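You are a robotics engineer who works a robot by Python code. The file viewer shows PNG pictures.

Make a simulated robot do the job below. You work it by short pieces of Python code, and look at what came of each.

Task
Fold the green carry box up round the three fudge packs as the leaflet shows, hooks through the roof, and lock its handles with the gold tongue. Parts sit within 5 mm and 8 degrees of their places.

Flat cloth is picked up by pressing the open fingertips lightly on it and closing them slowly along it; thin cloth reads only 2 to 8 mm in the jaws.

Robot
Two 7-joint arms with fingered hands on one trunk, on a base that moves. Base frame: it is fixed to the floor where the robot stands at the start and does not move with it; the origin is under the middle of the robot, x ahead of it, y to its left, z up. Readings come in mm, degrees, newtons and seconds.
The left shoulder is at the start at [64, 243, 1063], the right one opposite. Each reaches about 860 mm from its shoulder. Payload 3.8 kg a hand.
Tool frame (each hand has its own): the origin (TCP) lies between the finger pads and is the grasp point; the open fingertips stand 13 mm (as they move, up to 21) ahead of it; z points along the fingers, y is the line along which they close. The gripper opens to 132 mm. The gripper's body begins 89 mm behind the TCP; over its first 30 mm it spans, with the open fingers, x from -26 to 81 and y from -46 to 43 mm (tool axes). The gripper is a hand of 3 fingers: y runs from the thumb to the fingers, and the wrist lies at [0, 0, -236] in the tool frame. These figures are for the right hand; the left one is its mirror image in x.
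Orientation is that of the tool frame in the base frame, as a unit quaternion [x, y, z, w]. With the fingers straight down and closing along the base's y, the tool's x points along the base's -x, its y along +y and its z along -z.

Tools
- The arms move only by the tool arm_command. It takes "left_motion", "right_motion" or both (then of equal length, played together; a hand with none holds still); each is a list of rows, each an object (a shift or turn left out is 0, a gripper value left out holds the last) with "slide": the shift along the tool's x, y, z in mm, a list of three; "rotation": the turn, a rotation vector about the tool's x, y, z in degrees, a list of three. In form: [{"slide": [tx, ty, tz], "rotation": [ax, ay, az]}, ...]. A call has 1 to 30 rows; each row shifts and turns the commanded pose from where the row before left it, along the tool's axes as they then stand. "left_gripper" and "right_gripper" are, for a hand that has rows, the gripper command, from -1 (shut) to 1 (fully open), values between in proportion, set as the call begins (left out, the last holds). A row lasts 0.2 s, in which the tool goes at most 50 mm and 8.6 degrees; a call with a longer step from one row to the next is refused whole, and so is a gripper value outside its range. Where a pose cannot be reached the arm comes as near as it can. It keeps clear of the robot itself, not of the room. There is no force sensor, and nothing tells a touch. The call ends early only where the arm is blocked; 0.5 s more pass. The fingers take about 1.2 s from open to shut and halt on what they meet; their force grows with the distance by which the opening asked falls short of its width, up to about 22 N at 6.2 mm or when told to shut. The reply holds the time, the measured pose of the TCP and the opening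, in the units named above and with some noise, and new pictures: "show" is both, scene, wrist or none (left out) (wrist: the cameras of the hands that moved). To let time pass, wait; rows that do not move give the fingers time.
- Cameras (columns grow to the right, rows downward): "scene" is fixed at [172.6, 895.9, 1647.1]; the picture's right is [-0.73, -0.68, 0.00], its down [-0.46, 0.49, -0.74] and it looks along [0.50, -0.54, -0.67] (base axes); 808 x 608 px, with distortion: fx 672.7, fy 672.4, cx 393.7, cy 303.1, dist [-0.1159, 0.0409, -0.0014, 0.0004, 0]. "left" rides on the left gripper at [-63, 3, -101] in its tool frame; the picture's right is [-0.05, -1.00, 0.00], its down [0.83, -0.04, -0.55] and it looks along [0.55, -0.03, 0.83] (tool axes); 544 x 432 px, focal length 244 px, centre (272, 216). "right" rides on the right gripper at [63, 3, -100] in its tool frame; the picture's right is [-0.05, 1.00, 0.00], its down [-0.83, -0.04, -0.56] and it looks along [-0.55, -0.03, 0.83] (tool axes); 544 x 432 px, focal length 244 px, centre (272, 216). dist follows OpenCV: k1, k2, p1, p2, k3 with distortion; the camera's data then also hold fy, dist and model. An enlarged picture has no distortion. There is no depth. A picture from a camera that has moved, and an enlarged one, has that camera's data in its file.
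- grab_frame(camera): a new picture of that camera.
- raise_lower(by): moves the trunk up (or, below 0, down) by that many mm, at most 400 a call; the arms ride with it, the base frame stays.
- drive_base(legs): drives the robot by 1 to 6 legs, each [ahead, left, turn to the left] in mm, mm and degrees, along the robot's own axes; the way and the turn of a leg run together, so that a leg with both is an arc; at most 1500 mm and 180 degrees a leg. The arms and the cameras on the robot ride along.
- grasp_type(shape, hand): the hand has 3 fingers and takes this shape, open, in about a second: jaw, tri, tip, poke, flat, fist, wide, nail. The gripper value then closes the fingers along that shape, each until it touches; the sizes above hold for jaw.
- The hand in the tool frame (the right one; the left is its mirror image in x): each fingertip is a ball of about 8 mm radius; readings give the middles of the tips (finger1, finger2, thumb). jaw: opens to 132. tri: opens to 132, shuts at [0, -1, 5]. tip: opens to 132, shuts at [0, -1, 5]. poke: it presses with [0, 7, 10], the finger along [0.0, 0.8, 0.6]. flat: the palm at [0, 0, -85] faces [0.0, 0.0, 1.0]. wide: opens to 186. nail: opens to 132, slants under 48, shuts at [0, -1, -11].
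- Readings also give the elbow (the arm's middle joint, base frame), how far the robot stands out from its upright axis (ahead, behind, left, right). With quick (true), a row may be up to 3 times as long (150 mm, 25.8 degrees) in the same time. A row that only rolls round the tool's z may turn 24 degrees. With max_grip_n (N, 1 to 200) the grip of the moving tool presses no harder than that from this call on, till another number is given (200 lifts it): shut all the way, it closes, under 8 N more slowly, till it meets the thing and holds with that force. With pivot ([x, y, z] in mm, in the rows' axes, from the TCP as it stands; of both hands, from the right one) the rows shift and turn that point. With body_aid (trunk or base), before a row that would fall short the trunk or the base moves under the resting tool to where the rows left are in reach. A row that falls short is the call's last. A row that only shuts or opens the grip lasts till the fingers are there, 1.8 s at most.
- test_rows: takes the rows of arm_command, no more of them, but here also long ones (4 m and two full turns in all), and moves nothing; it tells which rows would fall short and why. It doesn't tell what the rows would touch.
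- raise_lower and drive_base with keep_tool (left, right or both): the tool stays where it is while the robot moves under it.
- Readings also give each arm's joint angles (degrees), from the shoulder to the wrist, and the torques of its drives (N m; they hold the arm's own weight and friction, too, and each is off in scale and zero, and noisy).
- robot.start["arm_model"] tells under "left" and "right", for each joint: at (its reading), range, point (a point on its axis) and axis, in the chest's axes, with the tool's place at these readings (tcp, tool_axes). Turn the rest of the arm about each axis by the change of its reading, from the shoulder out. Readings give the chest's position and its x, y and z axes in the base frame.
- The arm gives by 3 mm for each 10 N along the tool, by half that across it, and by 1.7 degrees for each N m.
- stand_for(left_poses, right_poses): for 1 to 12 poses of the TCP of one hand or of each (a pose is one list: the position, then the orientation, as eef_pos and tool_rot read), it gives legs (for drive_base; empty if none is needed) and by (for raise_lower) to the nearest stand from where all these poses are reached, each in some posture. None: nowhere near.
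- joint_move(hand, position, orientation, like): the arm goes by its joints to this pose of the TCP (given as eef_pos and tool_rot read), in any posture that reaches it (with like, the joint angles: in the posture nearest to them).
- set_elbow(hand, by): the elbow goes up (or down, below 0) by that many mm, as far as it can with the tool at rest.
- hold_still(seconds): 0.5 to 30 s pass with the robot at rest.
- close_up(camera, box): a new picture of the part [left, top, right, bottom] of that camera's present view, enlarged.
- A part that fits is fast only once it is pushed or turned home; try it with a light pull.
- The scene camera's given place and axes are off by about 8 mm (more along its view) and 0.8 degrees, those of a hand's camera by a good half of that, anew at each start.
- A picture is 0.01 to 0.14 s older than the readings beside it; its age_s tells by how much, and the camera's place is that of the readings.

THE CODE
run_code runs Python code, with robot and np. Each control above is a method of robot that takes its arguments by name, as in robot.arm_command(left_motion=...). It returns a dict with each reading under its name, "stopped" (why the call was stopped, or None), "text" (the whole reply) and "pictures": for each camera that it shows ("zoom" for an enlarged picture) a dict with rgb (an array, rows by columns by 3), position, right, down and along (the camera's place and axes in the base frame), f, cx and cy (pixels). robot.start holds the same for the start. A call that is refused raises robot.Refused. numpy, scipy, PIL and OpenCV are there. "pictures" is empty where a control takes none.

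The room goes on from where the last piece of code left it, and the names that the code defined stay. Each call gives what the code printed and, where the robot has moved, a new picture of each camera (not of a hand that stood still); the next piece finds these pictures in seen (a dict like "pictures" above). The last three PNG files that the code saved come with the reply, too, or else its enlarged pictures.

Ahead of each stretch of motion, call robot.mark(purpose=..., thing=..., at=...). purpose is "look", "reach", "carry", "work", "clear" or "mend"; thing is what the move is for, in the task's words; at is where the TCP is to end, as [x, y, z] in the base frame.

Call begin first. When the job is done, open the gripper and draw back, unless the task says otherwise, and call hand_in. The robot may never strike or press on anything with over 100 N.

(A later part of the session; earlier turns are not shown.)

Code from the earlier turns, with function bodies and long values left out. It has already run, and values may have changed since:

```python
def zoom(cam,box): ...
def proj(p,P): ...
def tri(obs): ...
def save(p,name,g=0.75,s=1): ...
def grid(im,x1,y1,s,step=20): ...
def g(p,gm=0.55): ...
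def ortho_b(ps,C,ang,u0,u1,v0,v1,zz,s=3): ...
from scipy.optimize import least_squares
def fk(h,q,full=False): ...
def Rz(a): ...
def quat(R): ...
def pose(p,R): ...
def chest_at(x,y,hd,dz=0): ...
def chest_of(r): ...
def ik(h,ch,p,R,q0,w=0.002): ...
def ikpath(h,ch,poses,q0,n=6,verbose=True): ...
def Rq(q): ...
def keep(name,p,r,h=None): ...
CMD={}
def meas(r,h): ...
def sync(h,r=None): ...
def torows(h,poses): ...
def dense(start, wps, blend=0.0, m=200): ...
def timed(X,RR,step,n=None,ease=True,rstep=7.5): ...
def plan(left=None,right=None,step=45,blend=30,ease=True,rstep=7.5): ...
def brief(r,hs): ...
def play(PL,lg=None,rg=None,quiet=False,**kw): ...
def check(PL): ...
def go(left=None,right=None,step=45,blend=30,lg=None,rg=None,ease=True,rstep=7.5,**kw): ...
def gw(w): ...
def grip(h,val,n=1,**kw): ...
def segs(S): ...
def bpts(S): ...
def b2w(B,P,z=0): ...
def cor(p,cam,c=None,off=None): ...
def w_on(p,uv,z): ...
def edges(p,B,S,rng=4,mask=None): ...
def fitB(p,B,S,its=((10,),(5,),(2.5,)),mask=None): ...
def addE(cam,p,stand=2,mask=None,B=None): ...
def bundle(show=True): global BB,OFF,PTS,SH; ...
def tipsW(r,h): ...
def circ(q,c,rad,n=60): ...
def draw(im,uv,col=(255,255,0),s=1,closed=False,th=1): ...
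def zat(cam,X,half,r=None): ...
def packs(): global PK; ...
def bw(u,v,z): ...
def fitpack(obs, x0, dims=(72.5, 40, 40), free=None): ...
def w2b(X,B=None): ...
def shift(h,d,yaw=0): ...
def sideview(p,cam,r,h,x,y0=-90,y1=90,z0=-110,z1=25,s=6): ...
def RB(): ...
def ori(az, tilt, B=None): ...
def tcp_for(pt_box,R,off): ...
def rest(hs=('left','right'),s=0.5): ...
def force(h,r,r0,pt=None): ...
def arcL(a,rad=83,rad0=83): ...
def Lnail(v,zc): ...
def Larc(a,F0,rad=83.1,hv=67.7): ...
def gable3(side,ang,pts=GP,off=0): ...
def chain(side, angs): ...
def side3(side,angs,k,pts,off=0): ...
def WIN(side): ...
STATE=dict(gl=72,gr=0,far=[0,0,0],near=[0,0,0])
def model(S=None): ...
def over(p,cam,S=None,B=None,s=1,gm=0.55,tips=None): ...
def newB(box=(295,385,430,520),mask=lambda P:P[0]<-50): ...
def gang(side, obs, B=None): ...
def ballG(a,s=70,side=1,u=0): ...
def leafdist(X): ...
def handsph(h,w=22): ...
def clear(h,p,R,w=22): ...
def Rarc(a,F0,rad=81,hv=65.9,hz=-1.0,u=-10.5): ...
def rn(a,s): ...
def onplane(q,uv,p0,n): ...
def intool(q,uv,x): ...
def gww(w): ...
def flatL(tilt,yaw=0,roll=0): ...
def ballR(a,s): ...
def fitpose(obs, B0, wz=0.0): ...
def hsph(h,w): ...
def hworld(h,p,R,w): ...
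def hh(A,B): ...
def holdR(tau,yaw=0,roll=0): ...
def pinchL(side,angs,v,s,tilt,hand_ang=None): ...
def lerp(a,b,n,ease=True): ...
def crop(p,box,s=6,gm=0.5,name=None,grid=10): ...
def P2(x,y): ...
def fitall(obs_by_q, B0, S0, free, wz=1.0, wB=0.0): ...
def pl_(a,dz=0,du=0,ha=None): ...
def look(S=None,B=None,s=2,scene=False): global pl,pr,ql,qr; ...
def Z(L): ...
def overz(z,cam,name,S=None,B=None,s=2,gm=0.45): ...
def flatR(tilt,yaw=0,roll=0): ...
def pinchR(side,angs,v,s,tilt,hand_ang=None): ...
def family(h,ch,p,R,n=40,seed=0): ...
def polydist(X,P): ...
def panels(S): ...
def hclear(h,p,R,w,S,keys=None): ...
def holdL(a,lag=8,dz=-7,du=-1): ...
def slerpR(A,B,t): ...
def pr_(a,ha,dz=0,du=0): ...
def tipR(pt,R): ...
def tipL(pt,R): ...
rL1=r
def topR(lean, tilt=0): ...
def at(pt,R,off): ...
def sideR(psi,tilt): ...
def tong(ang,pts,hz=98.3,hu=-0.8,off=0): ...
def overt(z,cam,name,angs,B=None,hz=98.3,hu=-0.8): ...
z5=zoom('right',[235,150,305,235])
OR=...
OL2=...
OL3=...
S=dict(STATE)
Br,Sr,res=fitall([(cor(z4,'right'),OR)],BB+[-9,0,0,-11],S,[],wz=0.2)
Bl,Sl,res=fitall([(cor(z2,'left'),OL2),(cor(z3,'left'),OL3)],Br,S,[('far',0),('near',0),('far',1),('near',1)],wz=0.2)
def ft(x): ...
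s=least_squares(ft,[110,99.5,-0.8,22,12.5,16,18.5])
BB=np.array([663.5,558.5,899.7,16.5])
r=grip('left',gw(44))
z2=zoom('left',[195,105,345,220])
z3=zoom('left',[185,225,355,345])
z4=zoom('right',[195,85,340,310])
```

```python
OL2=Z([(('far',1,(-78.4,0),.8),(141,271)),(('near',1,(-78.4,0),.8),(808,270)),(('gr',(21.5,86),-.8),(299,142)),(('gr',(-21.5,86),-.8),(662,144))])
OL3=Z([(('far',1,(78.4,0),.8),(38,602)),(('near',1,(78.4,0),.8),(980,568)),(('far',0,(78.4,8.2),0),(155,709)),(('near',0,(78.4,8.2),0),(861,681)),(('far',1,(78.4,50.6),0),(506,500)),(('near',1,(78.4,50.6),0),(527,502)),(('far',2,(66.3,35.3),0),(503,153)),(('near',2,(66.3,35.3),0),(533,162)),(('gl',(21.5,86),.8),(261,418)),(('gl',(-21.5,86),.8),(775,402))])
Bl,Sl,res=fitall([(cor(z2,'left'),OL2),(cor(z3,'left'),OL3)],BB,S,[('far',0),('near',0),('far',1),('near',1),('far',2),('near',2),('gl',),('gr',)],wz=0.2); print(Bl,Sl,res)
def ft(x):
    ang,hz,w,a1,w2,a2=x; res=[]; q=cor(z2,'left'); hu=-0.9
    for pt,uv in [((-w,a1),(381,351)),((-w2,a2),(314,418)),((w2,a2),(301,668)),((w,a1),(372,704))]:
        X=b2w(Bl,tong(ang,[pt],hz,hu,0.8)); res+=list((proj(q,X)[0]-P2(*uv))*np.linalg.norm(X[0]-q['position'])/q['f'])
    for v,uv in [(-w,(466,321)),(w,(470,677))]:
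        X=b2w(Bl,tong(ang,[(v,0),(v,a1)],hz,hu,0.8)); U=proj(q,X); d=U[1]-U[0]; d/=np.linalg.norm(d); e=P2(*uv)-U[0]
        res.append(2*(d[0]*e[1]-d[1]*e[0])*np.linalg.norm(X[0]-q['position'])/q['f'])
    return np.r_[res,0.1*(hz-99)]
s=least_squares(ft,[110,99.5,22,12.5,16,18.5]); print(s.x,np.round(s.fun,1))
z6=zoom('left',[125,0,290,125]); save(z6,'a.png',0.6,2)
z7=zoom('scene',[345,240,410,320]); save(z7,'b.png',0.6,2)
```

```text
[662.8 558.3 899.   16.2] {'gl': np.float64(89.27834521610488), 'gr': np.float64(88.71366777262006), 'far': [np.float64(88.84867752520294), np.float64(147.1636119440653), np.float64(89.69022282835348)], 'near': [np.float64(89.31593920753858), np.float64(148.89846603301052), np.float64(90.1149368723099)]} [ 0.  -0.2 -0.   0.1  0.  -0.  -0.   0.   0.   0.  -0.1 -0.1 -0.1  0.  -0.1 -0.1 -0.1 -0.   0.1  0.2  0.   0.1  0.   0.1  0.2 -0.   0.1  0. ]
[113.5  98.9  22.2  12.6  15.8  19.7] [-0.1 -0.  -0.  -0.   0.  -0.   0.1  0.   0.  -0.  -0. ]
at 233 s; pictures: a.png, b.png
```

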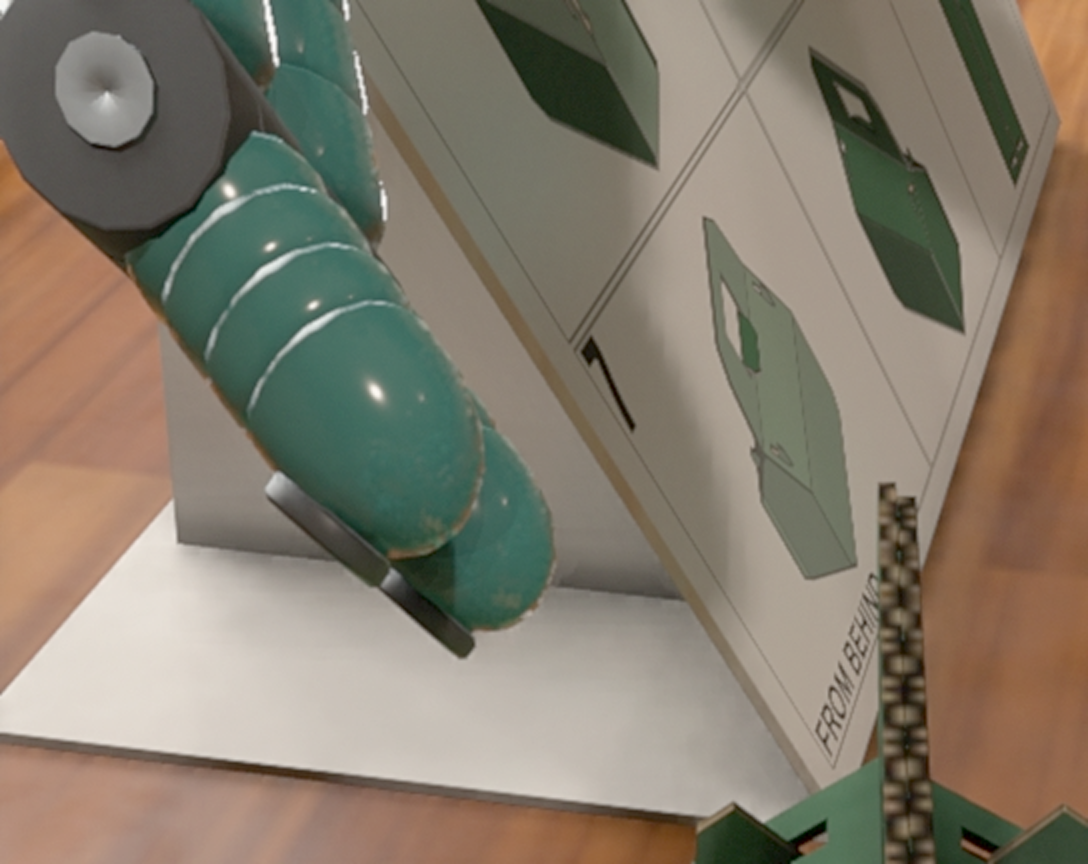

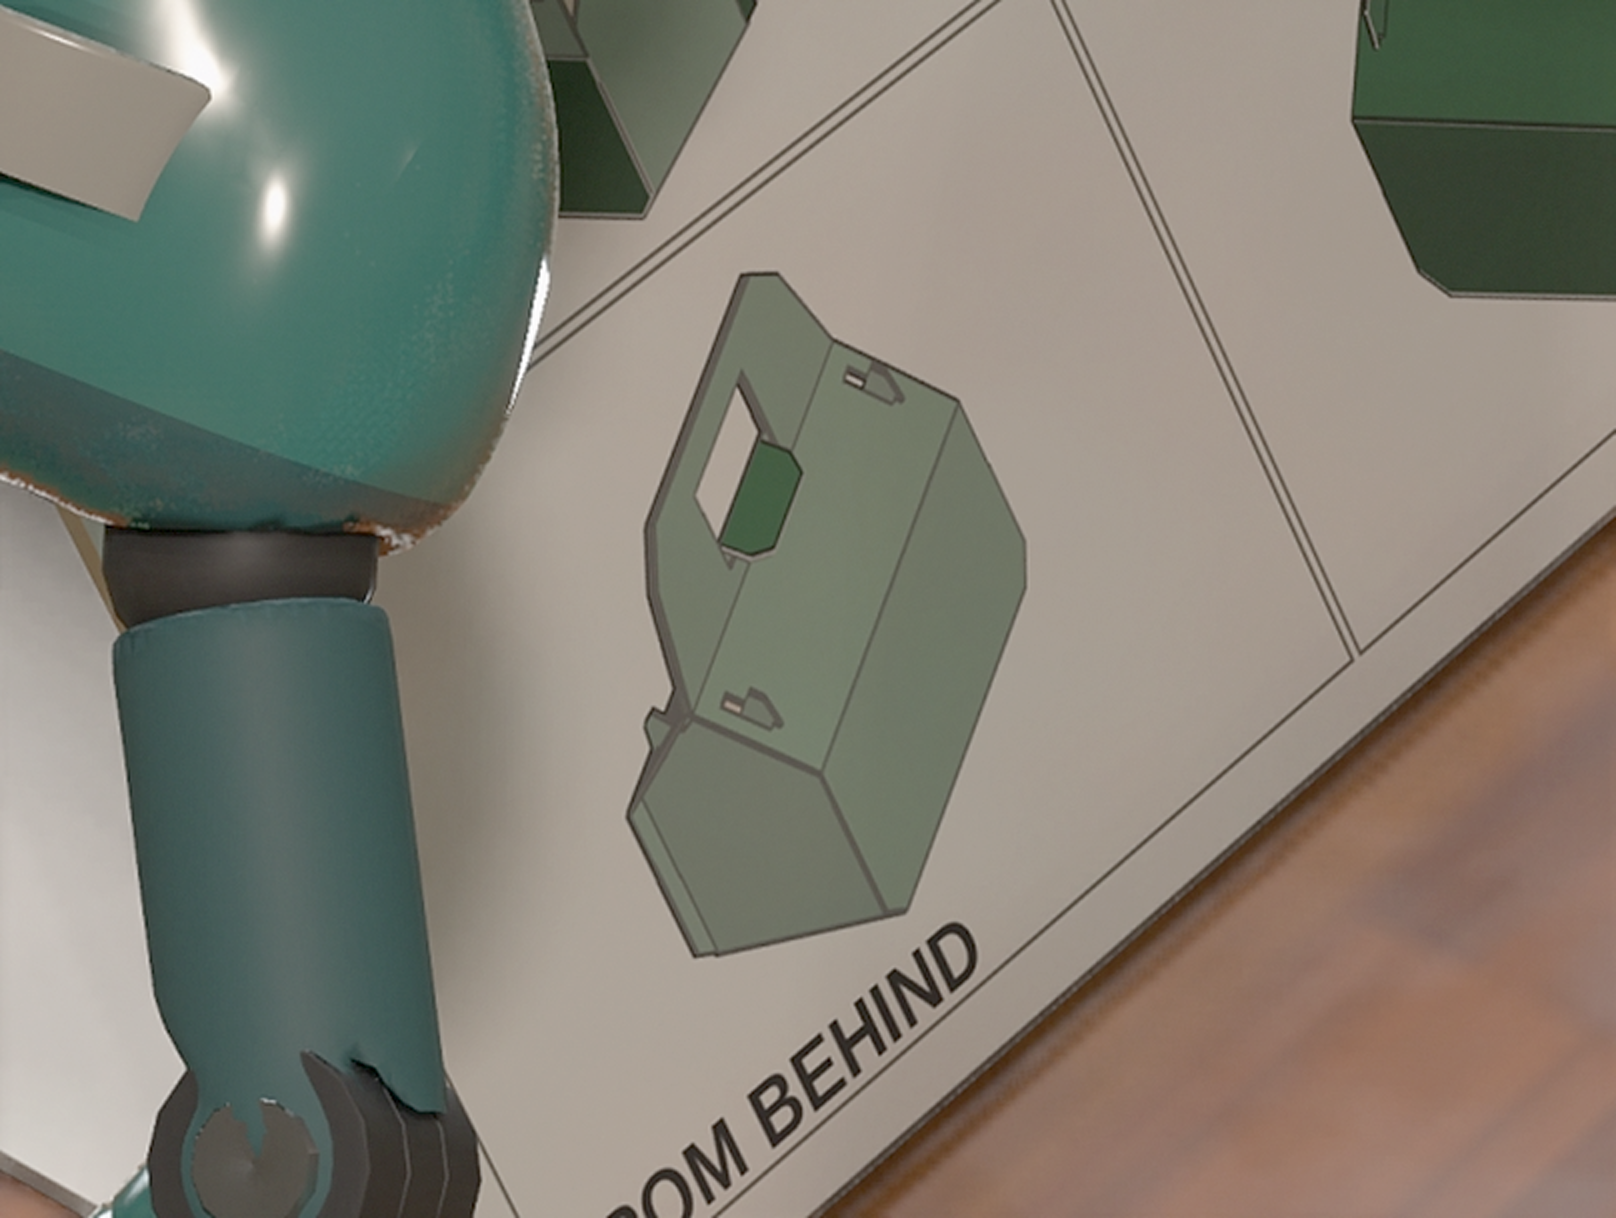

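```python
PX=[((1.2,78.4,87.2),(694,716)),((1.2,-78.4,87.2),(833,341)),((43.7,78.4,59.8),(824,771)),((43.7,-78.4,59.8),(959,402)),((43.7,-78.4,7.4),(1026,543)),((43.7,-68.6,-0.8),(1026,587)),((43.7,68.6,-0.8),(907,911)),((1.6,-66.3,122.1),(778,273)),((1.6,-52.1,134.2),(747,275)),((1.6,52.1,134.2),(653,528)),((1.6,66.3,122.1),(656,594)),((1.6,-26.3,122.2),(741,372)),((1.6,26.3,122.2),(696,497)),((1.6,26.3,94.4),(731,570)),((-43.7,78.4,59.8),(627,818)),((-43.7,78.4,7.4),(696,957))]
X=np.array([p for p,_ in PX]); U=np.array([u for _,u in PX],float)
def pj(m,X):
    H=np.c_[X/100,np.ones(len(X))]; return (H@m[:8].reshape(2,4).T)/(1+H[:,:3]@m[8:])[:,None]
m0=np.r_[np.linalg.lstsq(np.c_[X/100,np.ones(len(X))],U,rcond=None)[0].T.ravel(),0,0,0]
s=least_squares(lambda m:(pj(m,X)-U).ravel(),m0); m=s.x; print(np.round(s.fun,1))
TU=np.array([(720,543),(761,439),(792,451),(802,471),(774,543),(751,555)],float)
pts=[(22.2,0),(-22.2,0),(-22.2,12.6),(-15.8,19.7),(15.8,19.7),(22.2,12.6)]
s=least_squares(lambda x:(pj(m,tong(x[0],pts,x[1],x[2],0.8))-TU).ravel(),[110,99.5,-0.8]); print(s.x,np.round(s.fun,1))
for a in (100,105,110,115,120,125,130):
    s=least_squares(lambda x:(pj(m,tong(a,pts,x[0],x[1],0.8))-TU).ravel(),[99.5,-0.8]); print(a,np.round(s.x,1),round(np.sqrt(np.mean(s.fun**2)),2))
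```

```text
[-1.4  2.4 -0.5  0.7 -1.6  0.9  0.4 -0.3 -0.8 -0.6  1.   0.2  1.1 -1.7 -1.   1.1  1.4 -0.3  1.8 -1.9  2.1 -0.3  0.1 -1.9 -2.1 -0.2 -0.4  3.2 -0.5
 -2.6  0.6  1.3]
[115.3 100.7  -1.3] [-0.9  2.  -2.2 -0.9 -0.8 -2.4  1.7 -1.2  1.6  2.4  0.7  0.1]
100 [98. -2.] 4.46
105 [98.9 -1.9] 3.19
110 [99.8 -1.7] 2.11
115 [100.7  -1.4] 1.57
120 [101.6  -1. ] 1.97
125 [102.4  -0.6] 2.88
130 [103.2  -0. ] 3.92
at 233 s; pictures: none, as the robot has not moved
```

```python
STATE.update(Sl); BB=np.array([663.2,558.4,899.7,16.2])
pL,RL=CMD['left']; pR,RR=CMD['right']
WL=[(pL+RL@[0,0,-70],RL),(bw(-30,170,185),RL)]
WR=[(pR+RB()@[-5,-25,45],RR),(bw(-70,-110,225),RR)]
PL=plan(left=WL,right=WR,step=32,blend=30)
print([min(v[0] for v in hclear('left',p,R,min(132,44+22*(i+1)),STATE).values()) for i,(p,R) in enumerate(PL['left'])])
print([min(v[0] for v in hclear('right',p,R,min(132,50+28*(i+1)),STATE).values()) for i,(p,R) in enumerate(PL['right'])],[clear('right',p,R,132) for p,R in PL['right']])
t=check(PL)
if 'every row' in t:
    robot.mark(purpose='clear',thing='carry box',at=WR[-1][0].tolist())
    r=play(PL,lg=1,rg=gww(132))
    r=robot.hold_still(seconds=3)
    z1=zoom('scene',[215,300,395,490]); save(z1,'a.png',0.6,1)
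```

```text
[22.7, 37.0, 60.1, 81.3, 93.0, 104.5, 110.0]
[40.6, 63.8, 74.6, 74.7, 82.4, 91.8, 96.6] [np.float64(125.0), np.float64(120.2), np.float64(117.8), np.float64(120.1), np.float64(121.7), np.float64(126.1), np.float64(128.7)]
7 rows: every row is in reach
left fingertips at the last pose, as now bent (base frame): [[618.0, 711.0, 1095.0], [616.0, 720.0, 1073.0], [557.0, 703.0, 1084.0]]
right fingertips at the last pose, as now bent (base frame): [[656.0, 450.0, 1129.0], [660.0, 432.0, 1113.0], [592.0, 427.0, 1122.0]]
left pos [ 585.   712.7 1085.4] err [-2.  -0.6  0.7] rerr [-0.1  0.2  0.2] w 131.1 elbow [287.3, 1059.9, 1075.6] q [54.0, 89.8, -5.3, 111.9, 145.8, -59.0, 39.4]
   tips [[-12.3, 74.4, 5.6], [12.1, 74.1, 5.0], [0.0, -74.6, 4.2]] tq [8.29, 10.37, 6.4, -0.64, 0.53, 0.47, -0.03]
right pos [ 624.   432.5 1125.6] err [-2.7 -0.7  0.9] rerr [ 0.2 -0.3 -0.2] w 131.4 elbow [477.8, 67.5, 1176.8] q [120.5, 78.4, -59.9, 96.4, 137.4, -80.8, 48.3]
   tips [[12.4, 74.1, 5.0], [-11.6, 74.3, 4.6], [-0.5, -74.6, 5.7]] tq [12.51, 2.73, 5.75, -2.33, 0.61, 0.54, 0.09]
at 238 s; pictures: scene, right, left, a.png
```

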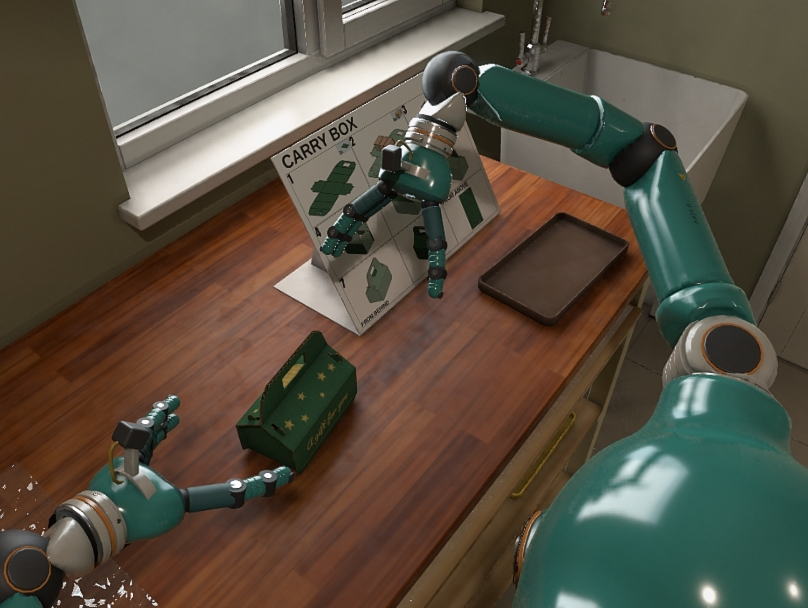

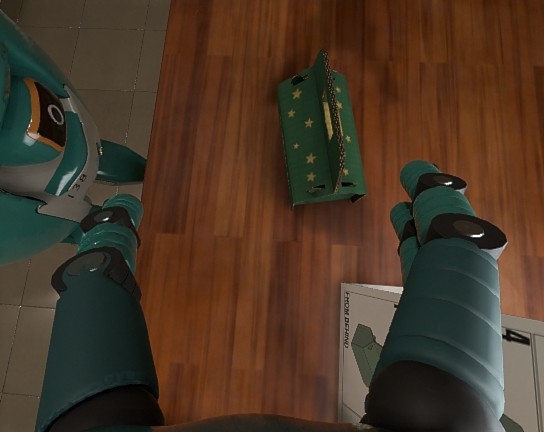

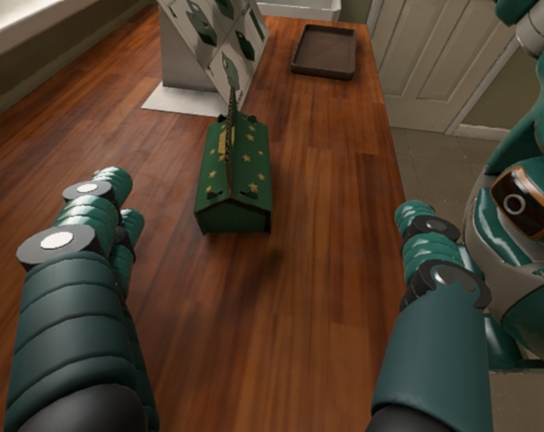

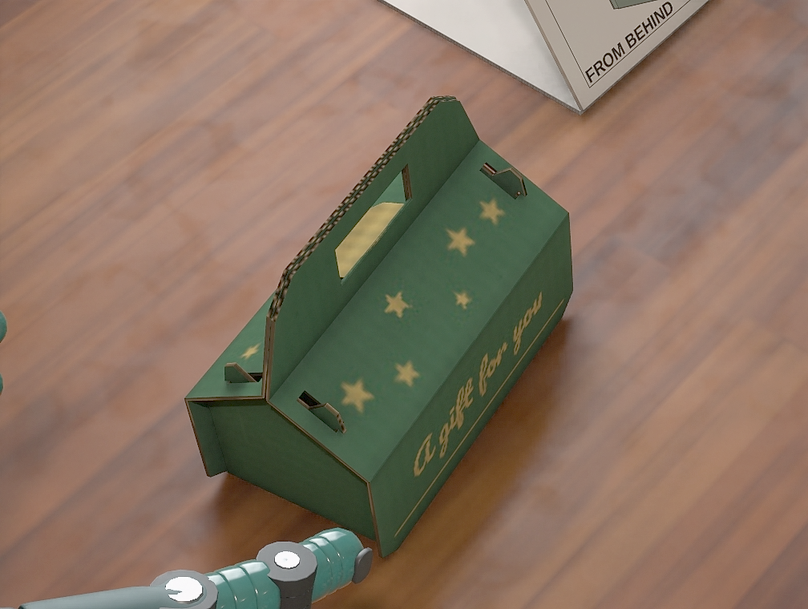

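```python
z1=zoom('left',[185,85,285,240]); save(z1,'a.png',0.45,2)
z2=zoom('left',[205,105,265,165]); save(z2,'b.png',0.45,2)
z3=zoom('right',[270,45,380,210]); save(z3,'c.png',0.45,2)
```

```text
at 238 s; pictures: a.png, b.png, c.png
```

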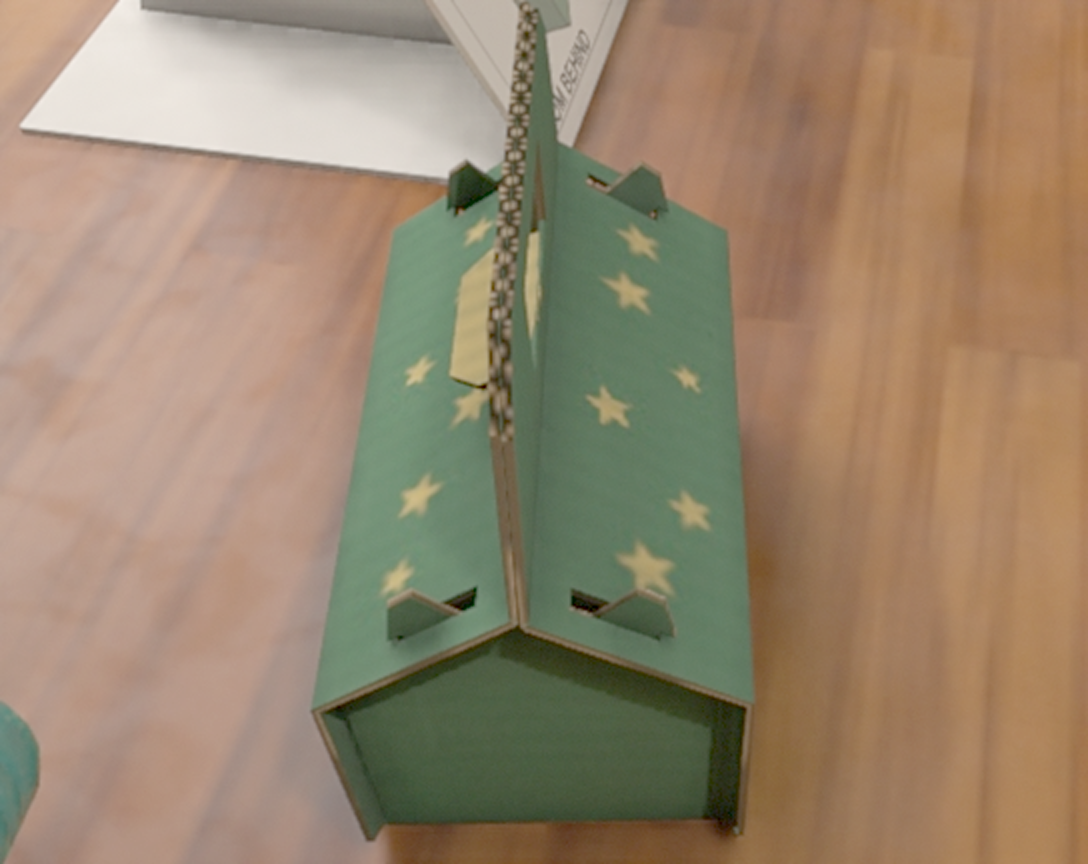

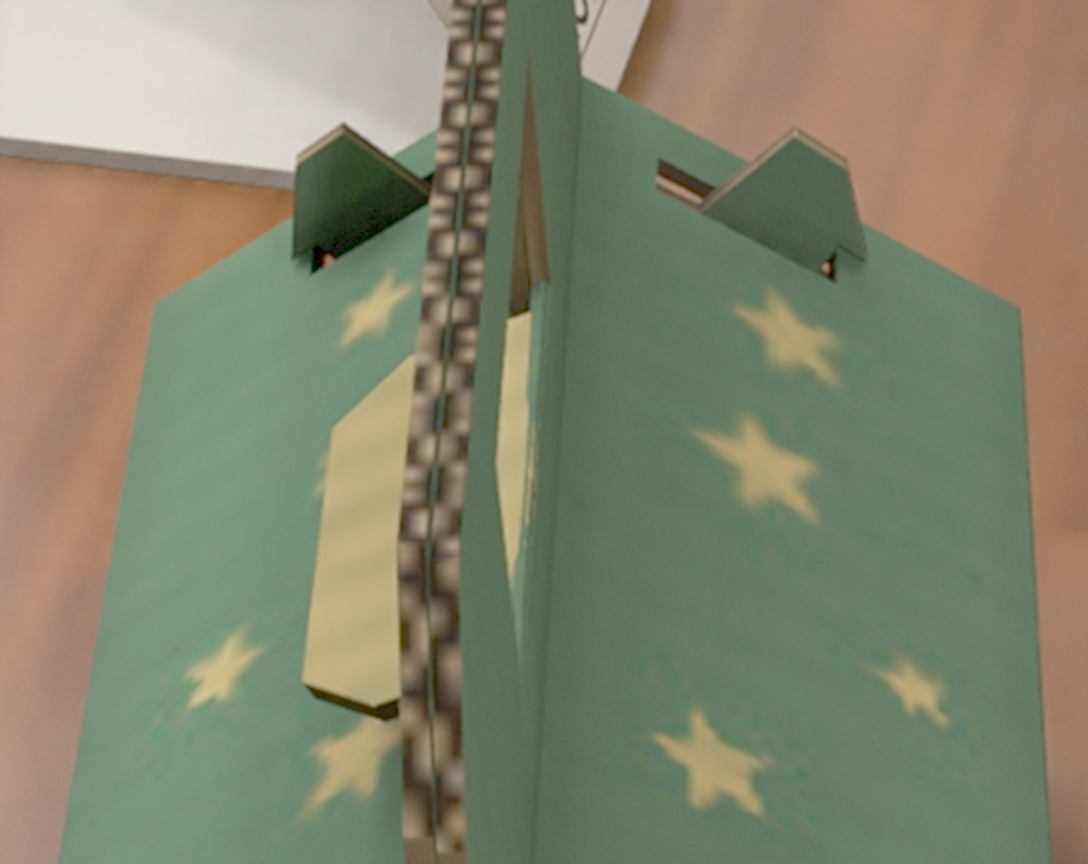

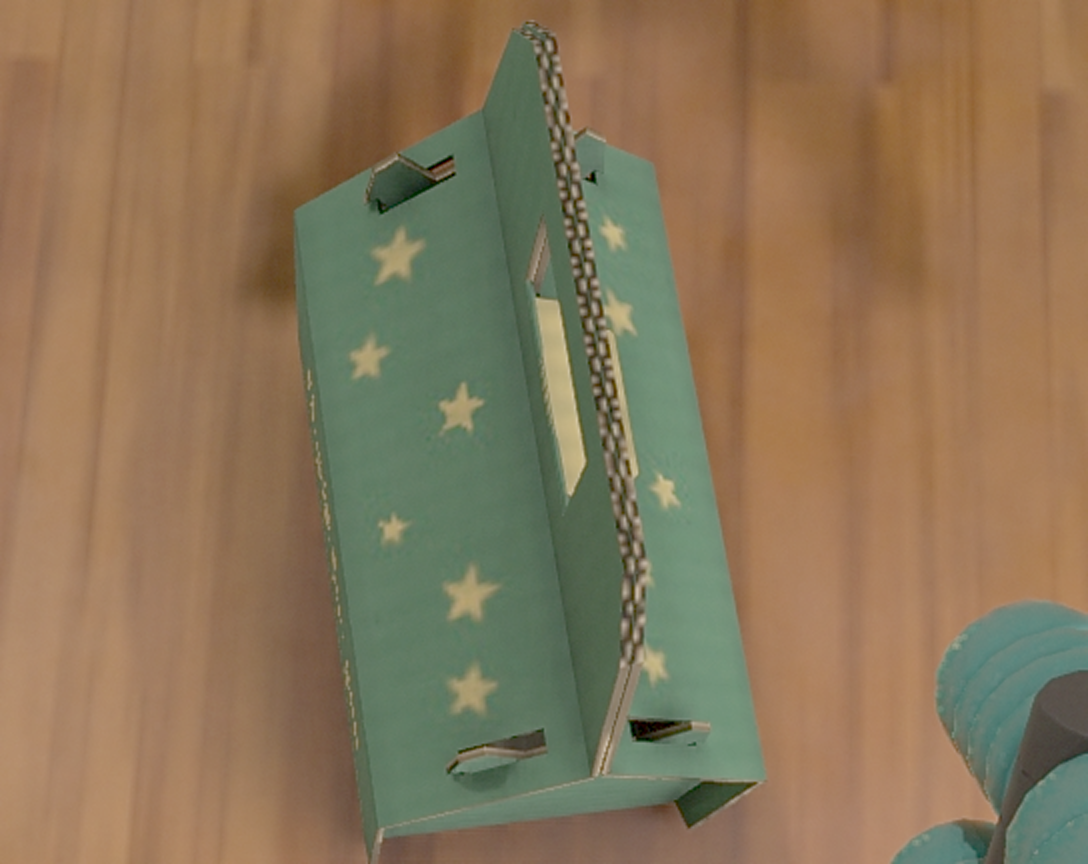

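Request:
hand_in()

```text
Handed in.
```

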